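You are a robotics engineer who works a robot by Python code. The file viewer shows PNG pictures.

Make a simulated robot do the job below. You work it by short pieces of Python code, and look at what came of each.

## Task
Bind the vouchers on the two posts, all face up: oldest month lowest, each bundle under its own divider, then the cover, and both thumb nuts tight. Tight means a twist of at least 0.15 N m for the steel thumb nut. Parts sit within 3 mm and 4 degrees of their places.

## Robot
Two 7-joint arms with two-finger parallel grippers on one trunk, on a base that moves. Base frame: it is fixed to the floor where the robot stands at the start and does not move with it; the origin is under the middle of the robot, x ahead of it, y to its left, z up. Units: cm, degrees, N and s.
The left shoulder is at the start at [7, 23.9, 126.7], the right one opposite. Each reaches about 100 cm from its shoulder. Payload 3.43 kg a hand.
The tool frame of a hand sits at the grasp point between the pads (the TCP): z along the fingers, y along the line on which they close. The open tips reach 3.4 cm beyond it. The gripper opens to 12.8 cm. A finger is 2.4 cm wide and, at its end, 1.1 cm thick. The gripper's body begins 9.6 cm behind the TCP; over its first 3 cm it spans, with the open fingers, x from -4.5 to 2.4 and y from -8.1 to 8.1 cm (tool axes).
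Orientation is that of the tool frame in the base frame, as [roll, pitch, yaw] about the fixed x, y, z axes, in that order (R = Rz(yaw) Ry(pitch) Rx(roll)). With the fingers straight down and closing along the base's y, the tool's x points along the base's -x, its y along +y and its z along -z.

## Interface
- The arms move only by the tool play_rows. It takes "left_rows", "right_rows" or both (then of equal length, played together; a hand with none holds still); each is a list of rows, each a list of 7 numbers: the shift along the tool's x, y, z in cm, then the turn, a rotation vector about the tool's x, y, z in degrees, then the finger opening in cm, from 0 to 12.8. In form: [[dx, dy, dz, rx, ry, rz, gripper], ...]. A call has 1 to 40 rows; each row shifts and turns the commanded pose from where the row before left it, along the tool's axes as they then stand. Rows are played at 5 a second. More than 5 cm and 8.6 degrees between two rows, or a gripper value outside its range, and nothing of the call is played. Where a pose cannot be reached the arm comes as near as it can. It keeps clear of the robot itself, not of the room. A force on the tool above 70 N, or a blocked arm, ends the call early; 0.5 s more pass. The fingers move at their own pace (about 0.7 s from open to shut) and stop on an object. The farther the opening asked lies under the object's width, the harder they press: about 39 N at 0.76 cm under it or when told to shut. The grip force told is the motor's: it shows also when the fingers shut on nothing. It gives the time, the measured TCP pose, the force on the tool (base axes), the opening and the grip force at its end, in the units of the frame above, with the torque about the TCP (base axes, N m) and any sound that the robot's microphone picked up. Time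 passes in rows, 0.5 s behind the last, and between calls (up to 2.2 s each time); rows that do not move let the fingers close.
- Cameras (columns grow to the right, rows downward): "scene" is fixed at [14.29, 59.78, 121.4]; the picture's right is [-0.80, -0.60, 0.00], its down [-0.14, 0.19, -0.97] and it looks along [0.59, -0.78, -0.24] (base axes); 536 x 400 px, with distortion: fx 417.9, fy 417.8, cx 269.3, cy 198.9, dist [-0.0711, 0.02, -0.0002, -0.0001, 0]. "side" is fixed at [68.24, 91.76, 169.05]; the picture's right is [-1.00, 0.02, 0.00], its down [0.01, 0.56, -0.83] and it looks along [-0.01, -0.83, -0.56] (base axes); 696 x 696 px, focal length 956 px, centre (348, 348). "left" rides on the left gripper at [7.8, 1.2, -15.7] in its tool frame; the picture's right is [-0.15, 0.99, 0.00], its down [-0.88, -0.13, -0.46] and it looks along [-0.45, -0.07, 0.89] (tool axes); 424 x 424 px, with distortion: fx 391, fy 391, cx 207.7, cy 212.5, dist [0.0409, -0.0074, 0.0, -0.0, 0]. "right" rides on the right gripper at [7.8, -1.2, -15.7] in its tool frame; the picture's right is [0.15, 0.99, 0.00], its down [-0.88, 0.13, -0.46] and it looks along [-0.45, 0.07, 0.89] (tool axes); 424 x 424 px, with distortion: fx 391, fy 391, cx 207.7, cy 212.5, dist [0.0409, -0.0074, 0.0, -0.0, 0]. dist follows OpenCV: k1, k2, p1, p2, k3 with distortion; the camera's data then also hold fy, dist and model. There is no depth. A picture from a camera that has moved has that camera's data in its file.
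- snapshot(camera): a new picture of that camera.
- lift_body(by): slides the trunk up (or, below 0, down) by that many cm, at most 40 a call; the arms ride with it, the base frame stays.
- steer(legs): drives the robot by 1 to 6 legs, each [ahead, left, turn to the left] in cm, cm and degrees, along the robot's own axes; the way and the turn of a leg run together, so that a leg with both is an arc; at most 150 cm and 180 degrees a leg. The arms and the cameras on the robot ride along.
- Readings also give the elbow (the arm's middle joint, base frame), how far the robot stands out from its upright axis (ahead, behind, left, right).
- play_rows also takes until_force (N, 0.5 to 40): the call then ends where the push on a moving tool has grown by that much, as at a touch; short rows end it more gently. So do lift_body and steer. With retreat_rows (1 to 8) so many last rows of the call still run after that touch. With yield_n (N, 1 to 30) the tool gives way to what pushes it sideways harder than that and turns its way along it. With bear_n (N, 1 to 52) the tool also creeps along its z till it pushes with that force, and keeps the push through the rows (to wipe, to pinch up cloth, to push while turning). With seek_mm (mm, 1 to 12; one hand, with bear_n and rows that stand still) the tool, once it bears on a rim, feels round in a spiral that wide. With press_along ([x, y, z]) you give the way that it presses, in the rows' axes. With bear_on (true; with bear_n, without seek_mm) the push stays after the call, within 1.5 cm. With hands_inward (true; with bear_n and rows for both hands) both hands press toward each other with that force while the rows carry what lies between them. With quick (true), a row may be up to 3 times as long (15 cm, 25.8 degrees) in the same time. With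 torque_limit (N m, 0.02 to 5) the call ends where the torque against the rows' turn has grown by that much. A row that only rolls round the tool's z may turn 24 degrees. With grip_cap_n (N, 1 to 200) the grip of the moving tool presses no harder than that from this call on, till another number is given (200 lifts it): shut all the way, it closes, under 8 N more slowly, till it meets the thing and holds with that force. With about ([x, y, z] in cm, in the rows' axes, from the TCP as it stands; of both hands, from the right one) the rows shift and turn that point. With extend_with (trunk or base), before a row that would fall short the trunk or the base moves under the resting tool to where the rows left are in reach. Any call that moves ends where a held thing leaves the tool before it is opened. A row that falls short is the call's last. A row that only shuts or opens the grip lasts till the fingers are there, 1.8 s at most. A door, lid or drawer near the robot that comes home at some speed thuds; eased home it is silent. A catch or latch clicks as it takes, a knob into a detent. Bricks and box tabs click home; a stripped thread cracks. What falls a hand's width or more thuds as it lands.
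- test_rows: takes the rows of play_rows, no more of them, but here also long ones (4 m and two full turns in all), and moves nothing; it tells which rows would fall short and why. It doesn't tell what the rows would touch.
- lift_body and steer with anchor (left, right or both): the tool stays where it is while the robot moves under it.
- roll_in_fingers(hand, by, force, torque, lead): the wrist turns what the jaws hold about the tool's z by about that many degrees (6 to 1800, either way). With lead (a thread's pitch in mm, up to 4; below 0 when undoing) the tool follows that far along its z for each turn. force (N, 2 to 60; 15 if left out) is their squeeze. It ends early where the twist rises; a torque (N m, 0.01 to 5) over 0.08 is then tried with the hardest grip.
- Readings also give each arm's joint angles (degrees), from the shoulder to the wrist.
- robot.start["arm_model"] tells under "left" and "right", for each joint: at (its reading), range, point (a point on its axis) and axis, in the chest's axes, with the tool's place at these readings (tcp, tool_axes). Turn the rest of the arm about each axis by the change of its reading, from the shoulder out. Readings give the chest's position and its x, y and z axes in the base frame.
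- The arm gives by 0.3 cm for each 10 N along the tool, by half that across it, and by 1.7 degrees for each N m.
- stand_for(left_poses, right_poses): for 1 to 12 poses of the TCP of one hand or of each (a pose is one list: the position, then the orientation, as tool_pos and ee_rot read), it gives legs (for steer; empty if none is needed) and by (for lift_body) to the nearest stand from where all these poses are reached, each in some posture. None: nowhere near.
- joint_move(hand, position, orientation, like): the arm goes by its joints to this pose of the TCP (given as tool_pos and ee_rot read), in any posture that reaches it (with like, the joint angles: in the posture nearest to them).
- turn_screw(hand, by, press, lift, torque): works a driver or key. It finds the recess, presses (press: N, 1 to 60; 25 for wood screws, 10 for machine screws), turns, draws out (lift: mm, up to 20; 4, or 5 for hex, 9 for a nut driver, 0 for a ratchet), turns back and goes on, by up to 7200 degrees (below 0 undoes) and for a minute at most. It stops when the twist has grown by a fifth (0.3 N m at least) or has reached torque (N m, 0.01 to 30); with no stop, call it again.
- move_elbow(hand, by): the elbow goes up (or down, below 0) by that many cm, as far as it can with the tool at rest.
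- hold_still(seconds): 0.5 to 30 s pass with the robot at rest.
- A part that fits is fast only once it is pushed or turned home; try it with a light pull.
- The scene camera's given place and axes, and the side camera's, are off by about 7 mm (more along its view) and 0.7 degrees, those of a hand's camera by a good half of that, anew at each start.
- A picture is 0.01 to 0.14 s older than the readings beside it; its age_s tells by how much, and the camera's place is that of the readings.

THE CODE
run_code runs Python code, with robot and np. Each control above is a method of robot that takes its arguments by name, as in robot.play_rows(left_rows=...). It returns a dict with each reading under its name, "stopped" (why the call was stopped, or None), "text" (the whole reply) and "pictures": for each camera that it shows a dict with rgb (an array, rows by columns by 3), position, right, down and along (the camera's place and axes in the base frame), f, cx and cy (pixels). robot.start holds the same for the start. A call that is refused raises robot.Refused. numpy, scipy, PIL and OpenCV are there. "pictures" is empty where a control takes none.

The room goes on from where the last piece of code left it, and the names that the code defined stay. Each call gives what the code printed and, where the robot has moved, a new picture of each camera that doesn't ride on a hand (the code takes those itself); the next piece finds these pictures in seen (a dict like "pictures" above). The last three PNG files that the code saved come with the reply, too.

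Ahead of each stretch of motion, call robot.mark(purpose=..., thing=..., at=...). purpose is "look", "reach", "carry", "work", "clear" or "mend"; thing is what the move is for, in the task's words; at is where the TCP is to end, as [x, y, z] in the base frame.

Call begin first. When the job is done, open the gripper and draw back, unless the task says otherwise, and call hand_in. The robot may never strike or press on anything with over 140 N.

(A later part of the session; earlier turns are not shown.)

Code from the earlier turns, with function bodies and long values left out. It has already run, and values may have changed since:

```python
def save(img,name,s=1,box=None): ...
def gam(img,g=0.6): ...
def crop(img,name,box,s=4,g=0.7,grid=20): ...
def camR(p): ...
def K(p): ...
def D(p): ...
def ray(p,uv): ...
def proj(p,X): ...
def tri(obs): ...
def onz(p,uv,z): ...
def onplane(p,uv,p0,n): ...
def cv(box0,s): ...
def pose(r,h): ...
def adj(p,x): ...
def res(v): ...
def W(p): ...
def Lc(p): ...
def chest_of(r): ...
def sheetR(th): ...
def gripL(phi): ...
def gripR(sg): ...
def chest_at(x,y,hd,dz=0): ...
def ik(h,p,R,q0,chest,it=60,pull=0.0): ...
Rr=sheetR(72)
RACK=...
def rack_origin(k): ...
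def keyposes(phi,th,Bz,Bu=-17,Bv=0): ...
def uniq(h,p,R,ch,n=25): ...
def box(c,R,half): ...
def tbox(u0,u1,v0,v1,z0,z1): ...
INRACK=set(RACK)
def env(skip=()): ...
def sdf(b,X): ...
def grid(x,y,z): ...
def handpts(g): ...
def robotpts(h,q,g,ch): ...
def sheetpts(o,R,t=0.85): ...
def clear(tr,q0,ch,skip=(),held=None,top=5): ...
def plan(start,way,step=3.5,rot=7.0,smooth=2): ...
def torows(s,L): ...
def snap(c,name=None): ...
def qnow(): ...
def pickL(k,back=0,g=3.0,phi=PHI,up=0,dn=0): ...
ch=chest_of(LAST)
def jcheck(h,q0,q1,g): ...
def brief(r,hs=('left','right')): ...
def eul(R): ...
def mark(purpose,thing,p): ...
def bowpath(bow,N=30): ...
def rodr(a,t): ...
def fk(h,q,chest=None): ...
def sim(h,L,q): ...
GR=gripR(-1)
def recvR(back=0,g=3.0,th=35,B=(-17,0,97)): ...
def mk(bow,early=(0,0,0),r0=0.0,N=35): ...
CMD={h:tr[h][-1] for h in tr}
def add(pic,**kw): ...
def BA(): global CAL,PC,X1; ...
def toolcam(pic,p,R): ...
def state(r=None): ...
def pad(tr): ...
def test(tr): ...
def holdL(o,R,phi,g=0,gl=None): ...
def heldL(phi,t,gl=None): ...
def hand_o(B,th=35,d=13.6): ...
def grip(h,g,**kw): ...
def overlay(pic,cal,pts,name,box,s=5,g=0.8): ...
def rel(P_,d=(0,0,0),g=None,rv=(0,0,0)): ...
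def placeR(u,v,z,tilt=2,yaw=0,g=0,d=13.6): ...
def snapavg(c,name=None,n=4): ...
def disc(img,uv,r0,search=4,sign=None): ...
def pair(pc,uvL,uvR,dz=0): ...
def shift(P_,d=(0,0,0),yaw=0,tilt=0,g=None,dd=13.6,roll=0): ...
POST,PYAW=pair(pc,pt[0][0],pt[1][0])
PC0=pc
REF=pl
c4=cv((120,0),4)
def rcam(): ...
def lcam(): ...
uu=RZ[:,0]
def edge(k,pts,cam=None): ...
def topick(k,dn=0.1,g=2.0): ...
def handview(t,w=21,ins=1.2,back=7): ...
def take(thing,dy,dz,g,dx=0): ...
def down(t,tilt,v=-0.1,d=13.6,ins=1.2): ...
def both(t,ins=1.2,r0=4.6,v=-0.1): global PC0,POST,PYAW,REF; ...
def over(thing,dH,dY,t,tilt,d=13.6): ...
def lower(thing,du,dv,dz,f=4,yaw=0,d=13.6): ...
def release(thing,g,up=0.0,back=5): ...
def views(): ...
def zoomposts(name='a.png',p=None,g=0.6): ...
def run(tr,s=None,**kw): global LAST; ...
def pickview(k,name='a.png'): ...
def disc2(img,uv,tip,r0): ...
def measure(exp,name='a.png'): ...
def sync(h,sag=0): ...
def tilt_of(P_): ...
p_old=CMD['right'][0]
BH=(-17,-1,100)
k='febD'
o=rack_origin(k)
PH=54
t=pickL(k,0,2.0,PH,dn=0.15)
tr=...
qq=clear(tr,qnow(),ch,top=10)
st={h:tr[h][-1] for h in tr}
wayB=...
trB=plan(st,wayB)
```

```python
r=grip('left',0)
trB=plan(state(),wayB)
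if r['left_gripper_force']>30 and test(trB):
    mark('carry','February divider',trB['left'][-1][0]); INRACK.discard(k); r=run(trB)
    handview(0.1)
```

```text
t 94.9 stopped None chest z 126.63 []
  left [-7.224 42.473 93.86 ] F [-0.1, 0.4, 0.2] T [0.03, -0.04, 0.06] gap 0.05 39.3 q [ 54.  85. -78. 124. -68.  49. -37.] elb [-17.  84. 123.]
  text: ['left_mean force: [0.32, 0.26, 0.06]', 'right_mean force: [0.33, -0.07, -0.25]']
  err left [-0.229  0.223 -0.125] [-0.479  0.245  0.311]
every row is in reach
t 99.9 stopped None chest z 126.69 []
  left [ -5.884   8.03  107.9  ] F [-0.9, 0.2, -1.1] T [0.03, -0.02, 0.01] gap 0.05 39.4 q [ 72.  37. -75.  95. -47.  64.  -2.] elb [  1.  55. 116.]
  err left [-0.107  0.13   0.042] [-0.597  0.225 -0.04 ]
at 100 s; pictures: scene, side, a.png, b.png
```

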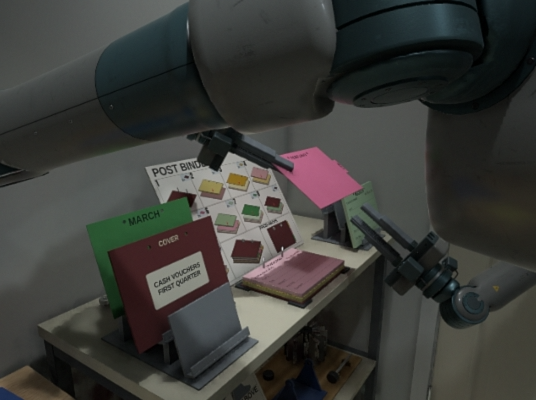

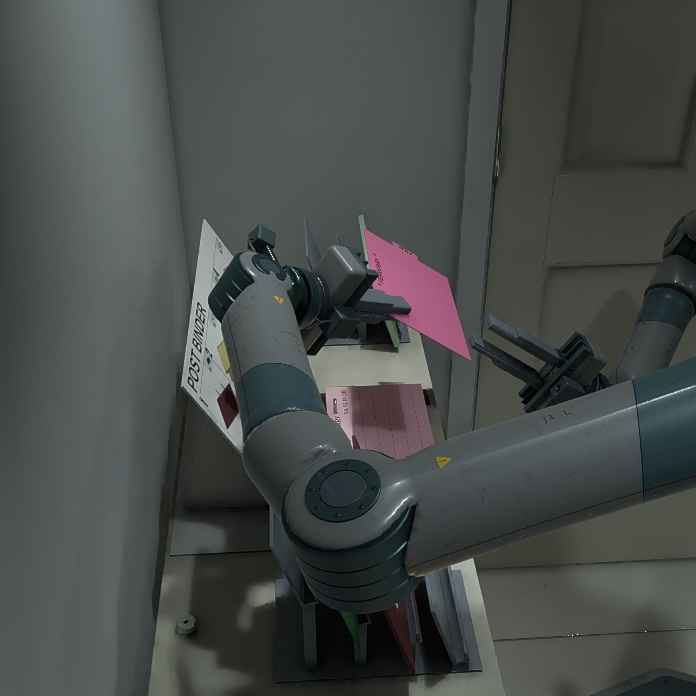

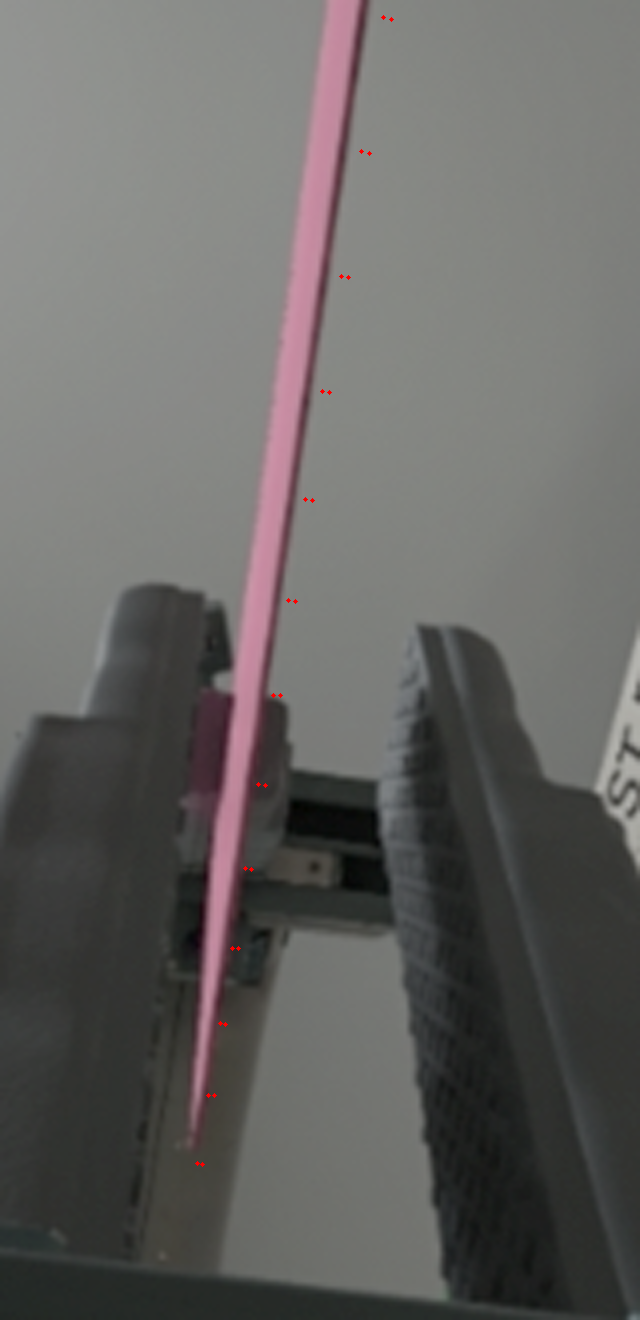

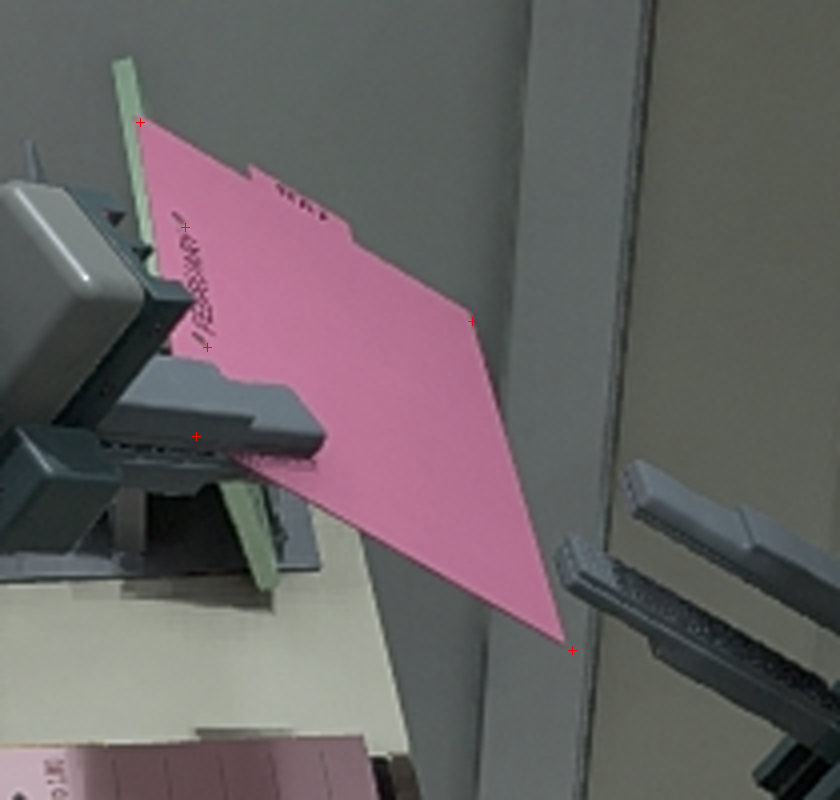

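```python
r=take('February divider',-0.27,0.15,1.6,dx=0.3)
tr=down(0.1,6)
if r['stopped'] is None and r['right_gripper_force']>30 and test(tr):
    mark('carry','February divider',tr['right'][-1][0]); r=run(tr)
    dH,dY=both(0.1)
```

```text
t 102.8 stopped None chest z 126.69 []
  right [-17.072  -1.429 100.28 ] F [1.3, -1.0, 0.1] T [-0.18, 0.2, -0.11] gap 0.02 36.4 q [  27.   43.  -84.  116. -104.  -68.   33.] elb [-57. -26.  97.]
  err right [-0.04  -0.129 -0.027] [-0.2  0.2 -0. ]
t 102.8 stopped None chest z 126.69 []
  left [ -5.892   8.08  107.93 ] F [-1.2, 1.0, 2.4] T [0.09, 0.05, -0.1] gap 0.05 39.2 q [ 72.  37. -75.  95. -47.  65.  -2.] elb [  1.  55. 117.]
rows 15 [(('right', 'sheet', 'posts'), 0.6, 14), (('LR', 'fing', 'sheet'), 0.8, 0), (('left', 'fing', 'sign'), 3.9, 14), (('left', 'wrist', 'wallB'), 4.4, 4), (('right', 'sheet', 'board'), 5.1, 14), (('right', 'fing', 'board'), 5.3, 14)]
left end [  76.   29.  -91.   99. -102.   49.    6.] min [  73.   29.  -91.   88. -102.   49.   -7.] max [ 78.  40. -73.  99. -44.  74.   6.] err 0.0
right end [ 22.  44. -80. 123. -58. -53.   3.] min [  21.   42.  -83.  115. -104.  -68.    3.] max [ 27.  44. -80. 123. -58. -53.  34.] err 0.0
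every row is in reach
t 106.8 stopped None chest z 126.7 []
  left [-0.208  2.084 93.53 ] F [0.6, -0.7, 0.7] T [-0.01, -0.03, 0.03] gap 6.48 0.1 q [  76.   30.  -91.  100. -103.   49.    7.] elb [  1.  49. 117.]
  right [-15.663   0.007  87.48 ] F [0.6, -1.2, -0.3] T [0.0, 0.02, 0.0] gap 0.02 36.8 q [ 27.  45. -86. 124. -59. -57.   6.] elb [-58. -27.  98.]
  err left [-0.208  0.084  0.03 ] [-0.263  0.15   0.291]
  err right [0.063 0.107 0.208] [-0.1 -0.1  0. ]
posts [(array([203.13, 257.67]), np.float64(2.45), np.float64(19.4)), (array([188.51, 137.38]), np.float64(1.86), np.float64(24.8))] [ 0.274 -0.305 85.018] -0.28
holes [(array([237.11, 244.28]), np.float64(5.91), np.float64(20.1)), (array([220.49, 136.27]), np.float64(4.51), np.float64(2.8))] [-2.411 -0.709 -2.613] 1.09
at 107 s; pictures: scene, side, a.png, b.png
```

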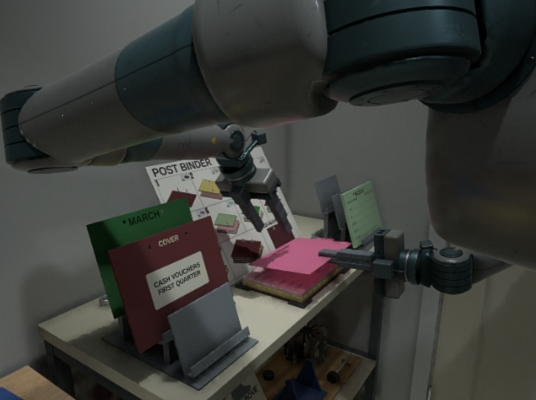

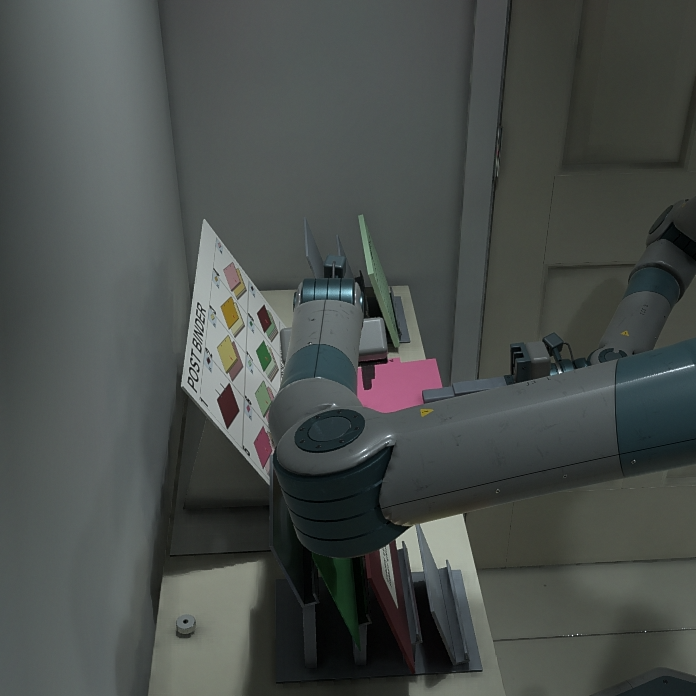

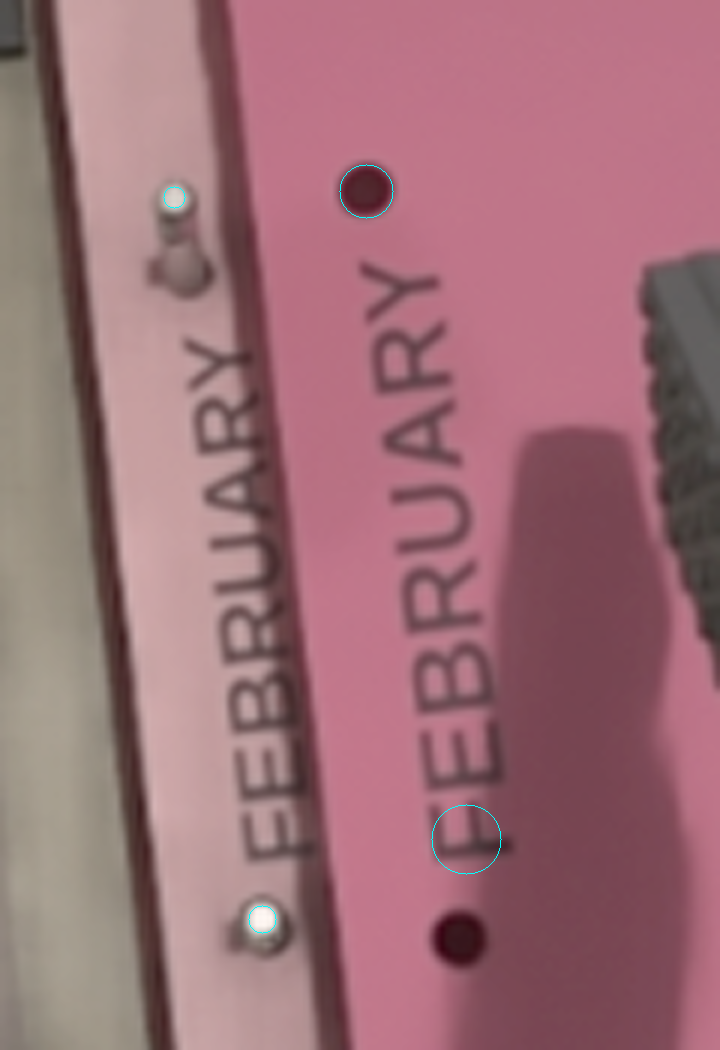

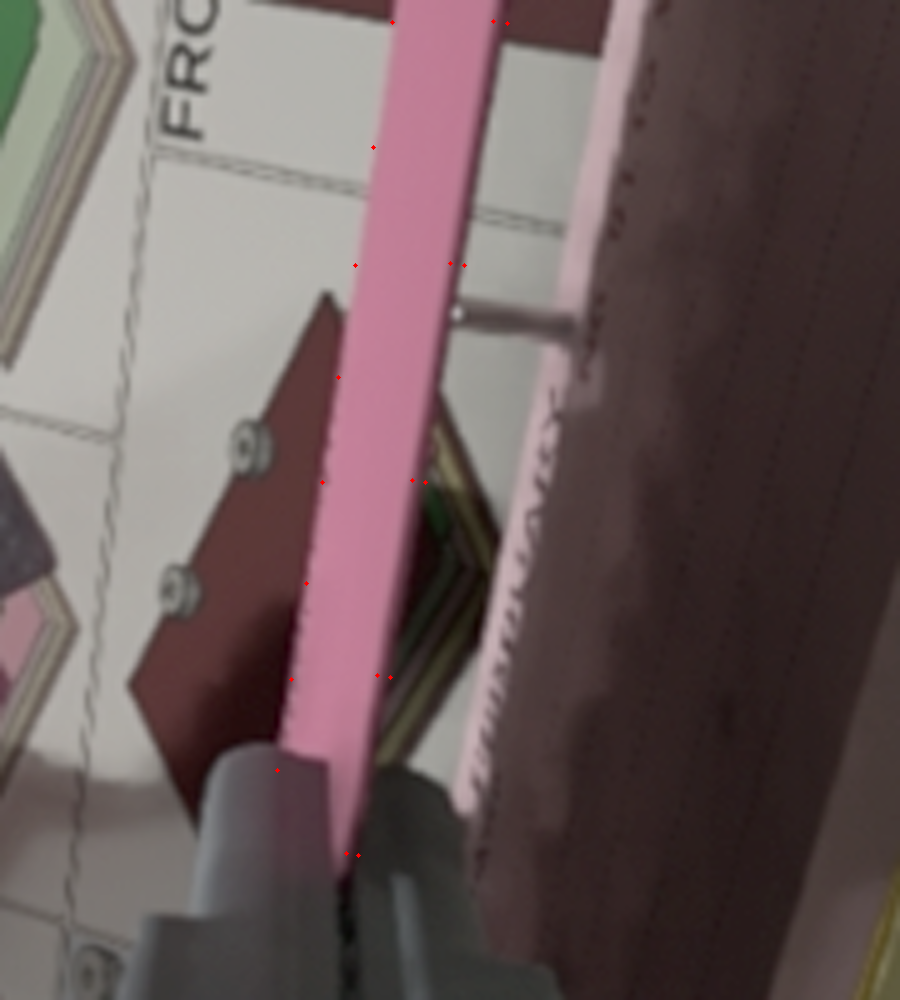

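```python
hl=[disc(REF['rgb'],uv,4.6,search=2,sign=-1) for uv in [(236.2,260.8),(220.5,136.3)]]; print(hl)
H,y=pair(PC0,(hl[0][0]+[236.1,260.9])/2,hl[1][0]); dH,dY=H-POST,y-PYAW; print(dH,dY)
if abs(dH[2]-0.95)<0.25 and abs(dY)<1.5:
    d,y,p_=over('February divider',dH,dY,0.1,6)
```

```text
[(array([236.969, 261.132]), np.float64(5.420452274867707), np.float64(11.20415102940285)), (array([220.471, 136.256]), np.float64(4.47624065428997), np.float64(3.5921549897565725))]
[-2.024  0.491  0.869] -0.2729088743949877
t 107.9 stopped None chest z 126.7 []
  right [-13.701  -0.76   86.81 ] F [-0.3, 0.7, -0.5] T [0.0, 0.05, -0.05] gap 0.02 37.1 q [ 29.  44. -86. 121. -58. -55.   8.] elb [-57. -27.  98.]
  err right [-0.005 -0.105  0.007] [ 0.002 -0.2    0.327]
hole [ 0.464 -0.99 ] tip [ 0.397 -0.034] r 2.7 rms 6.4
hole [ 0.394 -0.735] tip [0.563 0.206] r 2.4 rms 5.0
off L,R [array([-0.012, -0.058,  0.   ]), array([-0.006, -0.047,  0.   ])] mean [-0.009 -0.053  0.   ] yaw 0.04
at 108 s; pictures: scene, side, a.png
```

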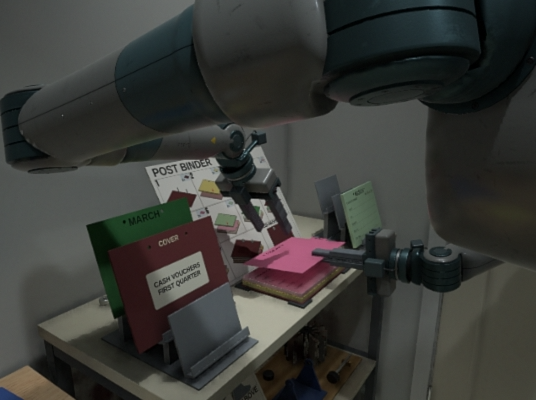

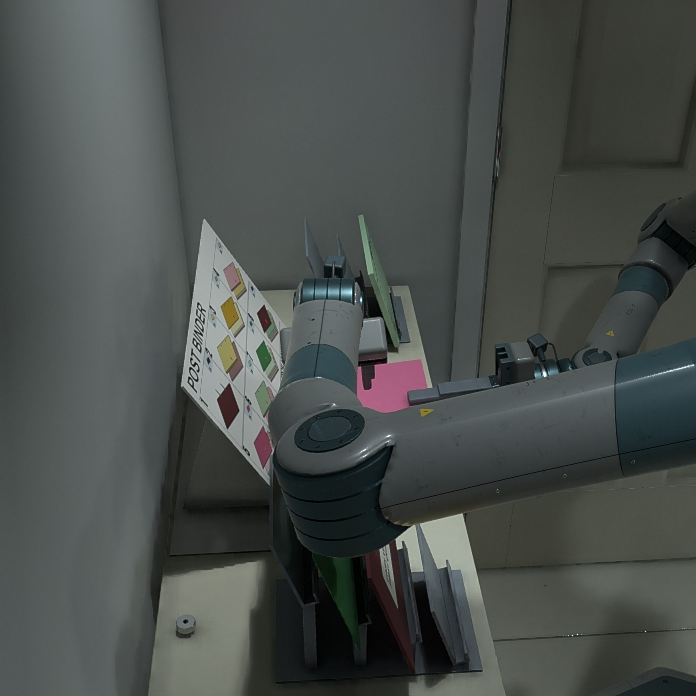

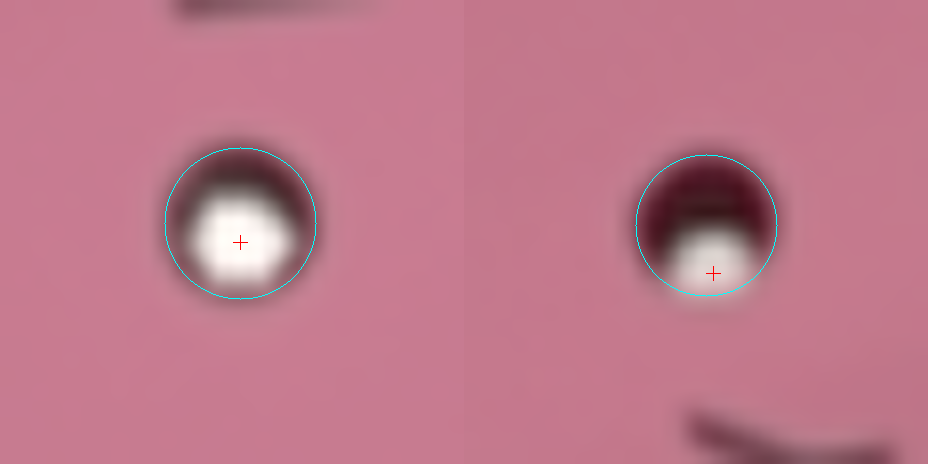

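```python
a=shift(CMD['right'],(0,0,-0.55))
mark('carry','February divider',a[0]); r=run(plan(state(),[{'right':a,'n':3}],smooth=0))
d,y,p_=measure(POST+[0,0,-0.15])
```

```text
t 108.8 stopped None chest z 126.7 []
  right [-13.63   -0.744  86.49 ] F [0.0, -0.5, 1.1] T [0.0, 0.03, 0.02] gap 0.02 36.7 q [ 29.  44. -86. 120. -58. -55.   8.] elb [-57. -27.  98.]
  err right [ 0.066 -0.089  0.237] [-0.099 -0.101  0.227]
hole [-0.463 -0.891] tip [ 0.308 -0.123] r 2.7 rms 7.0
hole [-0.46  -1.015] tip [0.588 0.183] r 2.4 rms 5.2
off L,R [array([ 0.043, -0.055,  0.   ]), array([ 0.043, -0.068,  0.   ])] mean [ 0.043 -0.061  0.   ] yaw 0.0
at 109 s; pictures: scene, side, a.png
```

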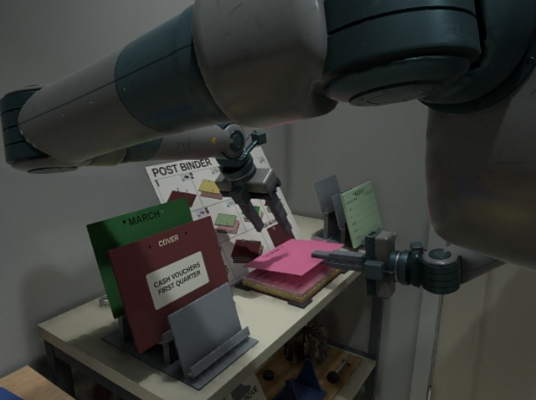

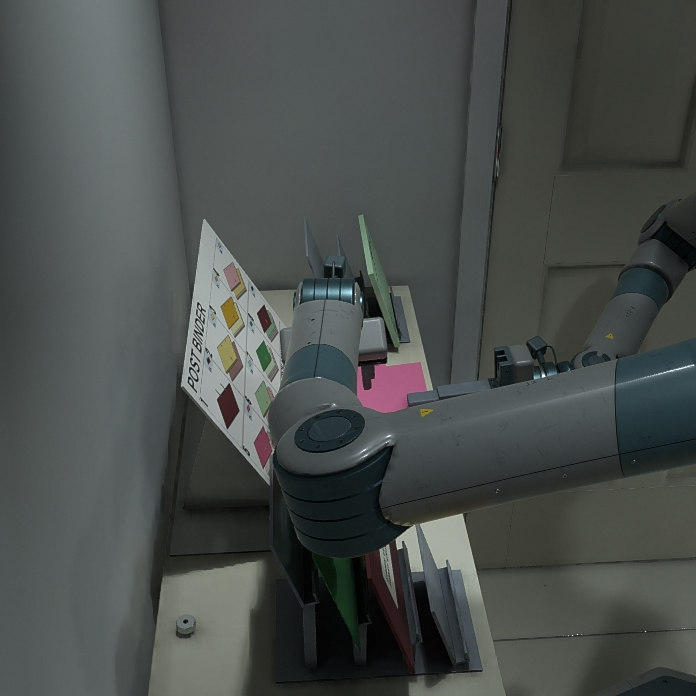

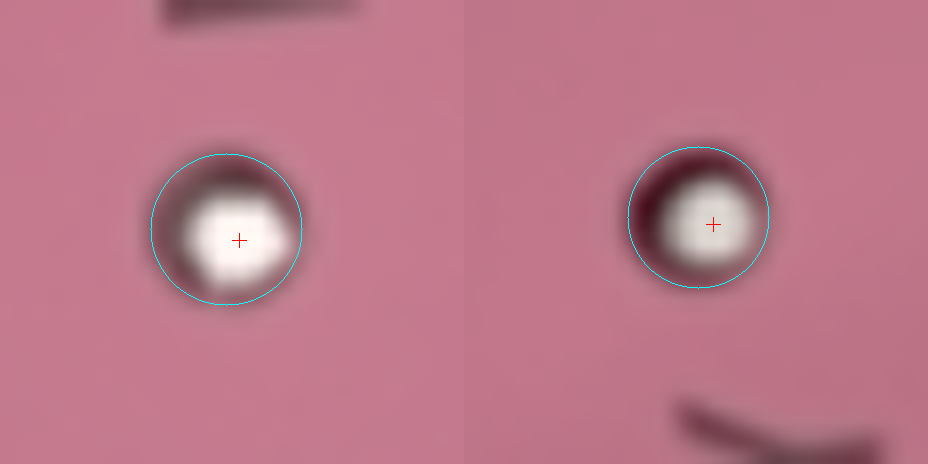

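```python
def past(thing,d,gap,zend,f=6):
    c=CMD['right']; d=np.array([d[0],d[1],0.]); ez_=np.array([0,0,1.]); tot=c[0][2]-zend
    way=[{'right':shift(c,-d-ez_*0.7*gap),'n':3},{'right':shift(c,-d-ez_*(gap+0.05))},{'right':shift(c,-2*d-ez_*min(tot,gap+0.4)),'n':3}]
    if tot>gap+0.45: way.append({'right':shift(c,-1.3*d-ez_*tot),'step':0.35})
    mark('carry',thing,way[-1]['right'][0]); return run(plan(state(),way,smooth=0),until_force=f)
r=past('February divider',d,0.75,84.4)
if r['stopped'] is None and r['right_torque'][1]>-0.12: r=release('February divider',1.0)
_=views(); _=zoomposts('c.png')
```

```text
t 111.2 stopped None chest z 126.7 []
  right [-13.791  -0.575  84.54 ] F [-0.4, 0.5, 0.9] T [0.02, -0.01, -0.01] gap 0.02 36.3 q [ 28.  43. -86. 117. -61. -54.  11.] elb [-58. -26.  97.]
  err right [-0.039  0.001  0.14 ] [-0.099 -0.101  0.227]
t 114.0 stopped None chest z 126.74 []
  right [-18.72   -0.609  84.6  ] F [0.7, 0.4, -0.7] T [-0.01, 0.04, 0.01] gap 0.99 0.1 q [ 24.  47. -88. 121. -66. -56.  12.] elb [-61. -27.  98.]
  err right [ 0.032 -0.033  0.2  ] [ 0.001 -0.1    0.227]
at 114 s; pictures: scene, side, a.png, b.png, c.png
```

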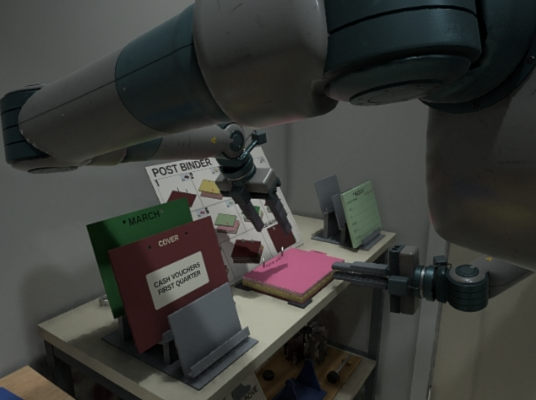

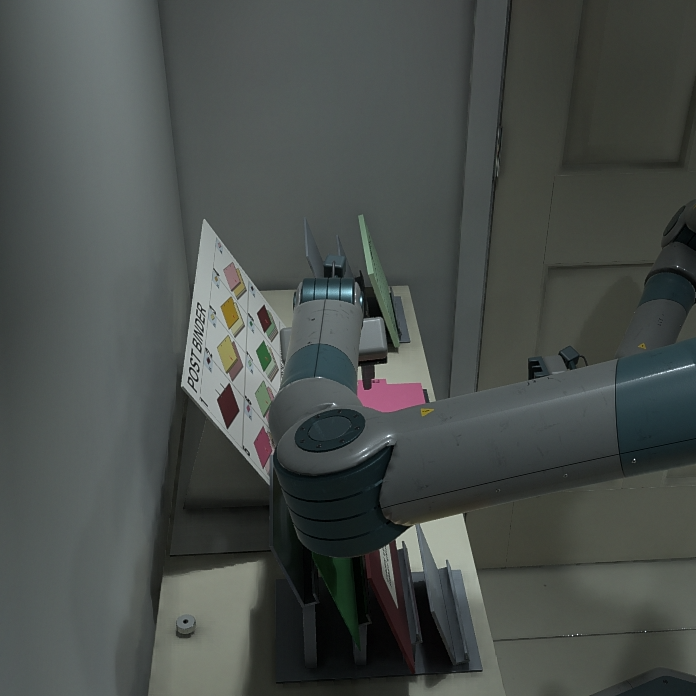

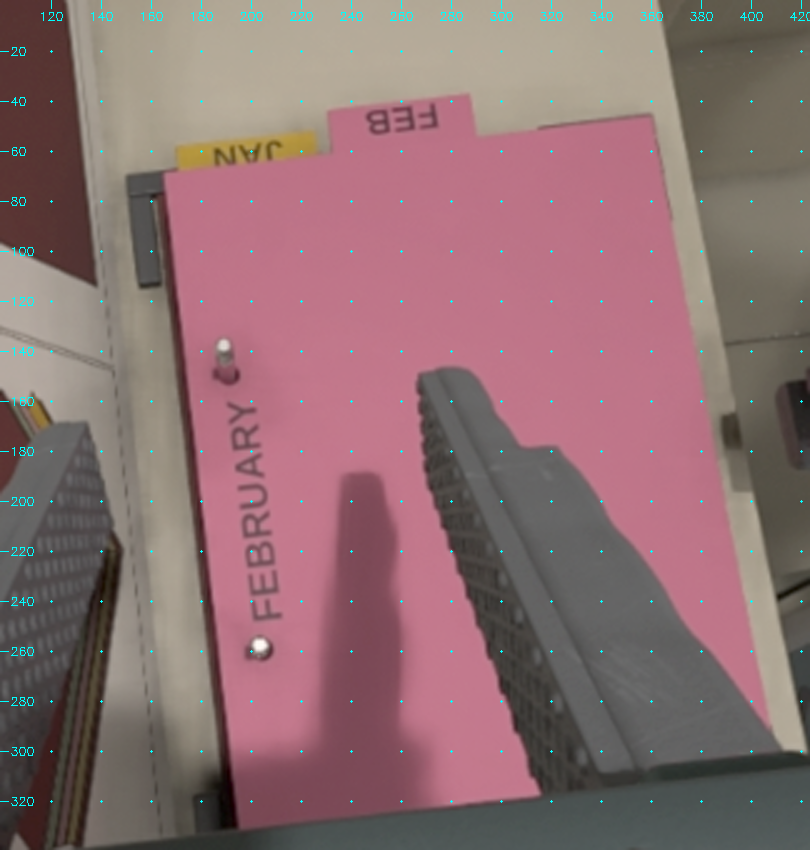

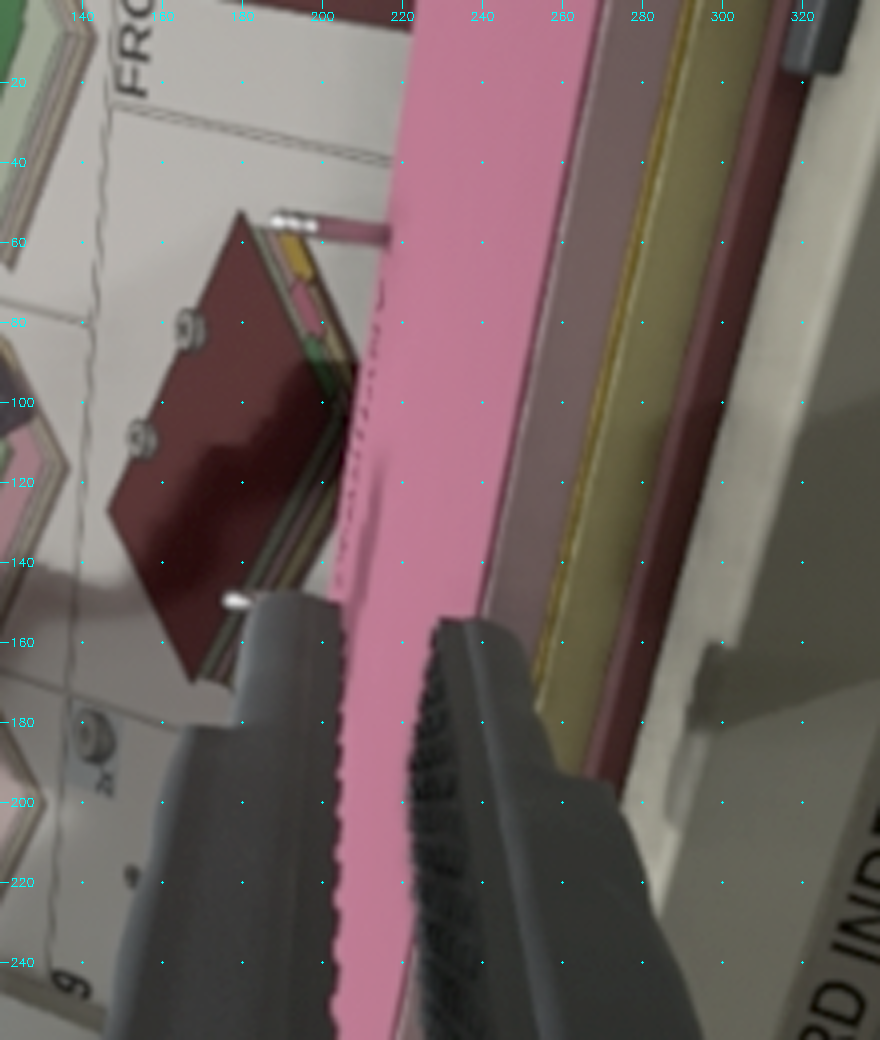

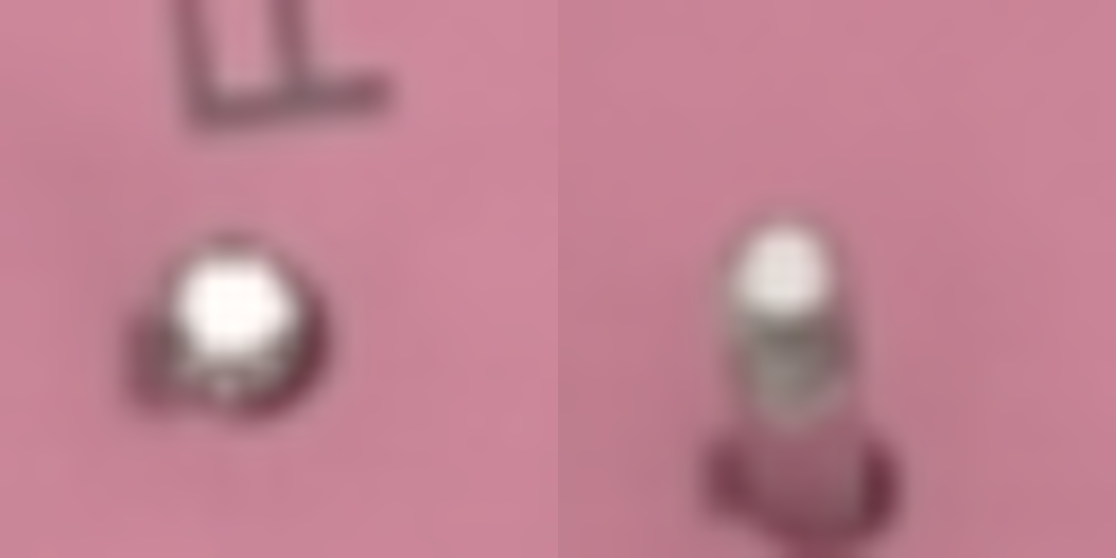

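```python
for nm,a,u in [('stack far',(391,200),1.2),('stack far',(338,530),1.2),('stack near',(560,200),-13.6),('stack near',(499,500),-13.6),('post',(270,219),0),('post',(223,598),0)]:
    print(nm,Lc(onplane(rcam(),c4(*a),W([u,0,0]),uu)))
RACK['marB']=(-7.15,95.3,-33.3,0.88,21,1.2)
PH=52; GL=np.array([-0.1,8.7,0]); BH=(-17,-4,100); k='marB'; o=rack_origin(k)
t=pickL(k,0,2.6,PH,dn=0.1)
tr=plan(state(),[{'left':(W([-3,-6,99]),sheetR(80)@gripL(54),4.5),'right':(W([-21,-1,90.5]),sheetR(20)@GR,2.2)},{'left':pickL(k,8.5,3,PH),'right':recvR(7,3.0,B=BH)},{'left':t,'step':1.7}])
qq=clear(tr,qnow(),ch,top=10)
st={h:tr[h][-1] for h in tr}; st['left']=rel(t,g=0)
wayB=[{'left':holdL(o+Rr@[3,0,0.25],Rr,PH),'step':1.5},{'left':holdL(o+Rr@[13,6,1.2],Rr,PH)},{'left':holdL(hand_o(BH),sheetR(35),PH),'rot':5.5}]
trB=plan(st,wayB)
clear(trB,qq,ch,skip=(k,),held=heldL(PH,0.88),top=10)
test(tr);print(robot.test_rows(left_rows=torows(CMD['left'],tr['left'][1::2]+trB['left']))['text'])
```

```text
stack far [ 1.2   -4.674 82.426]
stack far [ 1.2    2.326 82.501]
stack near [-13.6    -6.345  82.512]
stack near [-13.6    -2.705  82.526]
post [-0.    -4.107 84.937]
post [-0.     3.815 85.001]
rows 16 [(('left', 'fing', 'marB'), 0.8, 15), (('left', 'fing', 'marB_sup'), 0.9, 15), (('left', 'fing', 'janB_sup'), 2.1, 15), (('right', 'fing', 'table'), 2.7, 0), (('right', 'fing', 'board'), 2.9, 0), (('left', 'fing', 'janB_lip'), 3.4, 15), (('left', 'fing', 'sign'), 4.3, 0), (('left', 'fing', 'febB_lip'), 4.7, 13), (('left', 'fing', 'posts'), 5.5, 0), (('left', 'body', 'sign'), 5.7, 0)]
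left end [ 73.  -8. -84.  52. -85.  51.  -9.] min [  73.   -8.  -90.   52. -101.   49.   -9.] max [ 79.  29. -83.  98. -85.  53.   8.] err 0.0
right end [  17.   47.  -80.  112. -114.  -71.   42.] min [  17.   45.  -87.  112. -114.  -72.   13.] max [ 23.  47. -80. 121. -68. -56.  42.] err 0.0
rows 16 [(('left', 'sheet', 'marB_sup'), 0.1, 0), (('left', 'sheet', 'marB_lip'), 0.3, 2), (('left', 'sheet', 'table'), 0.6, 0), (('left', 'fing', 'marB_sup'), 1.1, 0), (('left', 'sheet', 'janB_lip'), 2.6, 0), (('left', 'sheet', 'wallR'), 2.7, 1), (('left', 'fing', 'janB_sup'), 3.3, 0), (('LR', 'sheet', 'fing'), 3.3, 14), (('left', 'fing', 'janB_lip'), 4.1, 0), (('left', 'sheet', 'janB_sup'), 4.2, 0)]
left end [ 68.  32. -68.  92. -54.  66.   3.] min [ 68.  -8. -84.  52. -85.  51.  -9.] max [ 82.  32. -68.  92. -54.  66.   3.] err 0.0
every row is in reach
every row is in reach
at 114 s; pictures: scene, side
```

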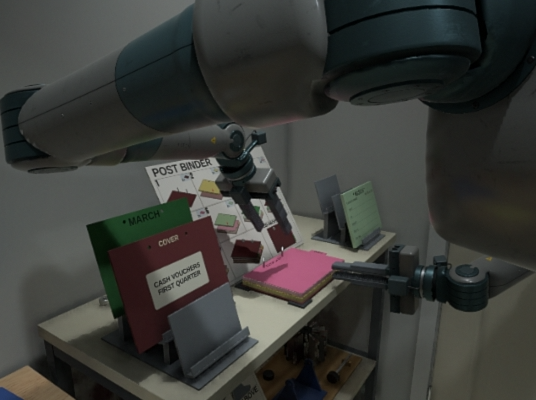

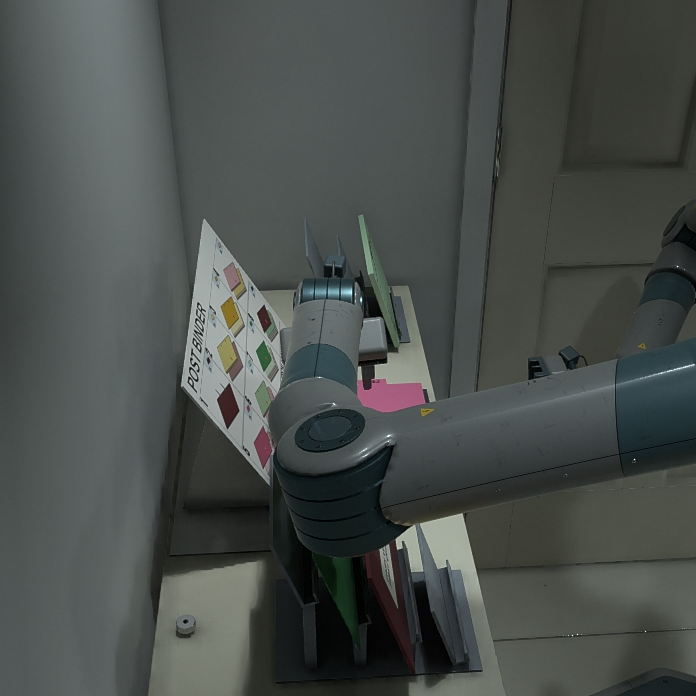

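```python
mark('reach','March bundle',t[0]); r=run(tr)
_=pickview(k)
```

```text
t 117.7 stopped None chest z 126.72 []
  left [ -7.22  -24.405  94.2  ] F [-0.1, 0.2, -0.1] T [0.02, 0.02, 0.03] gap 2.76 0.0 q [ 73.  -7. -84.  54. -86.  50.  -6.] elb [ -7.  24. 115.]
  right [-22.608  -3.973  96.11 ] F [0.8, 0.4, -0.1] T [0.0, 0.0, -0.01] gap 2.83 0.1 q [  22.   47.  -86.  113. -112.  -75.   41.] elb [-62. -27.  98.]
  err left [0.008 0.195 0.241] [-0.192  0.53   0.121]
  err right [0.126 0.027 0.125] [ 0.3   -0.099  0.3  ]
at 118 s; pictures: scene, side, a.png
```

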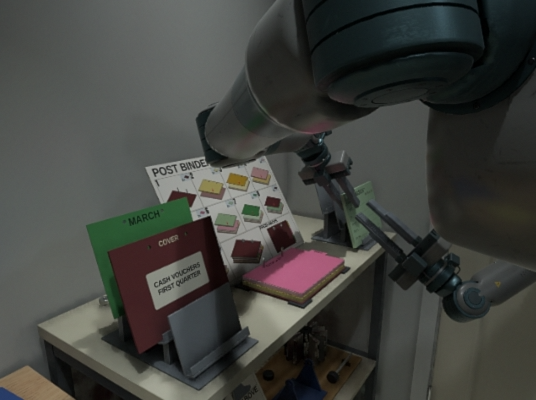

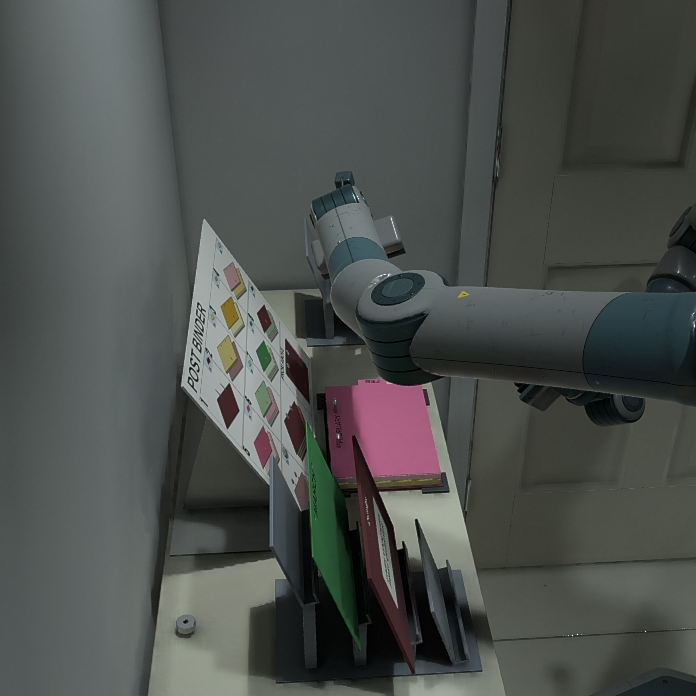

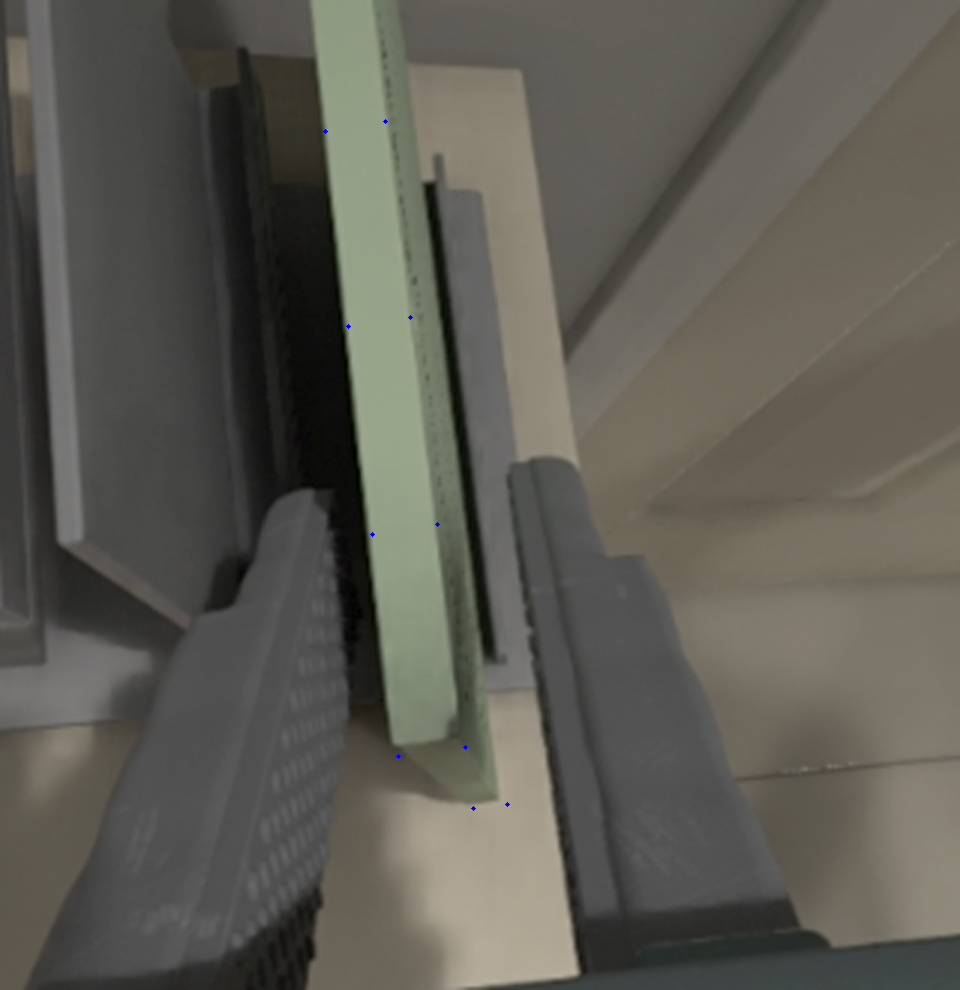

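```python
r=grip('left',0)
trB=plan(state(),wayB)
if 0.45<r['left_finger_gap']<1.0 and test(trB):
    mark('carry','March bundle',trB['left'][-1][0]); INRACK.discard(k); r=run(trB)
    handview(0.88)
```

```text
t 118.6 stopped None chest z 126.72 []
  left [ -7.26  -24.403  94.22 ] F [0.5, -0.5, -0.4] T [0.13, -0.04, 0.02] gap 0.86 39.2 q [ 73.  -7. -84.  55. -86.  50.  -6.] elb [ -7.  24. 115.]
  text: ['left_mean force: [0.4, -0.18, -0.09]', 'right_mean force: [-0.12, -0.1, -0.11]']
  err left [-0.032  0.197  0.261] [-0.386  0.065  0.514]
every row is in reach
t 122.9 stopped None chest z 126.71 []
  left [ -6.116   5.048 107.91 ] F [0.6, -0.3, -1.9] T [0.18, -0.11, -0.01] gap 0.86 39.0 q [ 68.  33. -68.  94. -54.  65.   3.] elb [  0.  52. 114.]
  err left [-0.175  0.348  0.167] [-0.281  0.029 -0.086]
at 123 s; pictures: scene, side, a.png, b.png
```

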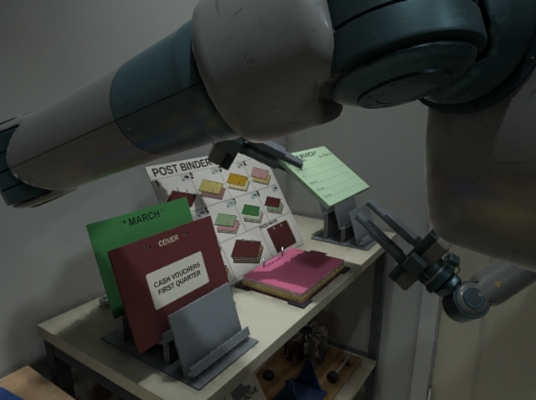

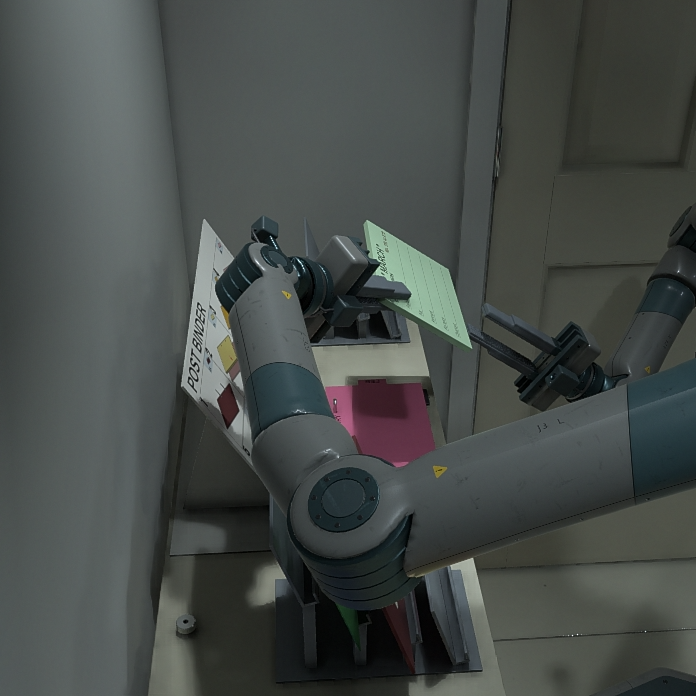

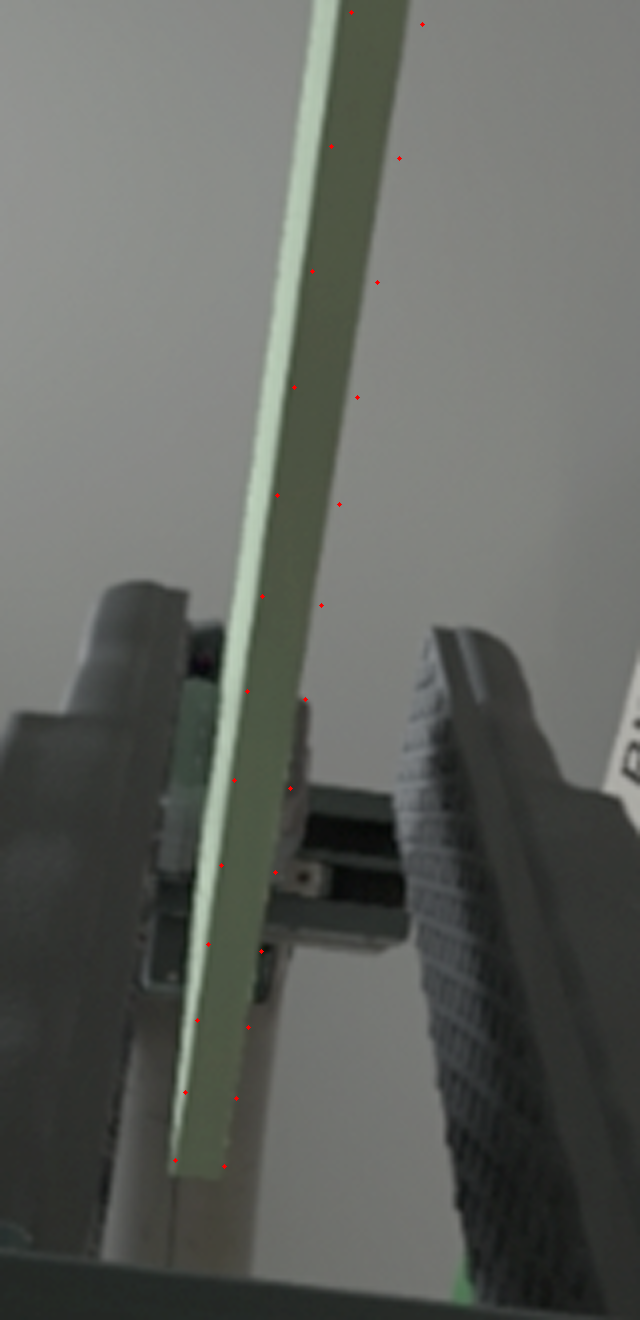

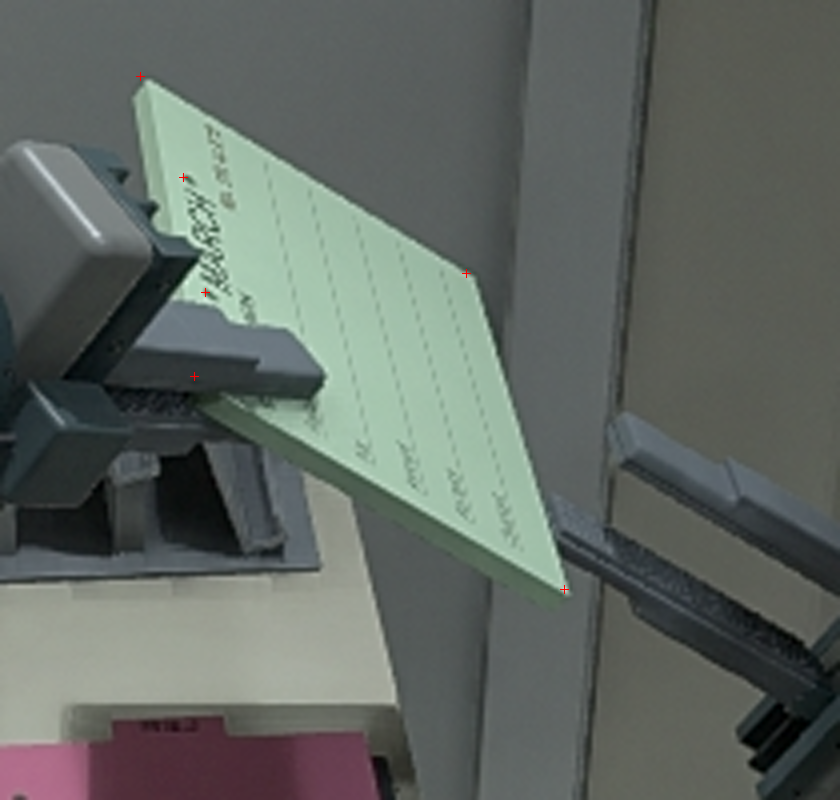

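```python
r=take('March bundle',-0.12,-0.4,2.2)
tr=down(0.88,1.5)
if r['stopped'] is None and r['right_gripper_force']>30 and test(tr):
    mark('carry','March bundle',tr['right'][-1][0]); r=run(tr)
    dH,dY=both(0.88,v=0.15)
```

```text
t 125.0 stopped None chest z 126.76 []
  right [-17.375  -4.066  99.83 ] F [-0.1, 0.1, 0.6] T [-0.05, 0.04, -0.06] gap 0.82 39.1 q [  27.   45.  -83.  115. -105.  -69.   38.] elb [-58. -27.  98.]
  err right [ 0.021 -0.066 -0.039] [0.1 0.  0.3]
t 125.0 stopped None chest z 126.76 []
  left [ -6.109   4.998 107.9  ] F [0.2, -0.8, -3.0] T [0.22, -0.13, 0.01] gap 0.86 39.4 q [ 68.  32. -68.  94. -54.  65.   3.] elb [  0.  52. 114.]
rows 15 [(('right', 'sheet', 'posts'), 0.8, 14), (('LR', 'fing', 'sheet'), 0.9, 0), (('left', 'fing', 'sign'), 3.9, 14), (('right', 'fing', 'table'), 4.8, 14), (('right', 'fing', 'board'), 4.9, 14), (('left', 'wrist', 'wallB'), 5.1, 4)]
left end [  71.   29.  -84.   99. -104.   54.    4.] min [  68.   29.  -84.   88. -104.   54.   -4.] max [ 74.  36. -66.  99. -50.  74.   4.] err 0.0
right end [ 20.  43. -79. 119. -68. -52.  11.] min [  20.   43.  -83.  114. -105.  -69.   11.] max [ 27.  45. -79. 120. -68. -52.  38.] err 0.0
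every row is in reach
t 128.8 stopped None chest z 126.7 []
  left [-0.241  2.206 93.61 ] F [-0.1, -1.1, -1.5] T [-0.02, -0.01, -0.01] gap 6.46 0.1 q [  70.   30.  -83.  100. -105.   54.    5.] elb [  1.  50. 114.]
  right [-15.606  -0.246  86.61 ] F [0.1, 0.1, 0.3] T [0.01, 0.17, -0.02] gap 0.82 39.6 q [ 24.  44. -85. 120. -68. -55.  12.] elb [-60. -26.  97.]
  err left [-0.241  0.206  0.11 ] [-0.483  0.464  0.061]
  err right [ 0.189 -0.146  0.014] [-0.   0.   0.3]
posts [(array([201.52, 256.86]), np.float64(2.68), np.float64(17.7)), (array([186.79, 137.6 ]), np.float64(2.78), np.float64(23.7))] [ 0.38  -0.376 84.815] -0.14
holes [(array([229.93, 255.8 ]), np.float64(4.49), np.float64(12.9)), (array([213.59, 129.39]), np.float64(4.51), np.float64(6.0))] [-1.734  0.208  1.498] -0.26
at 129 s; pictures: scene, side, a.png, b.png
```

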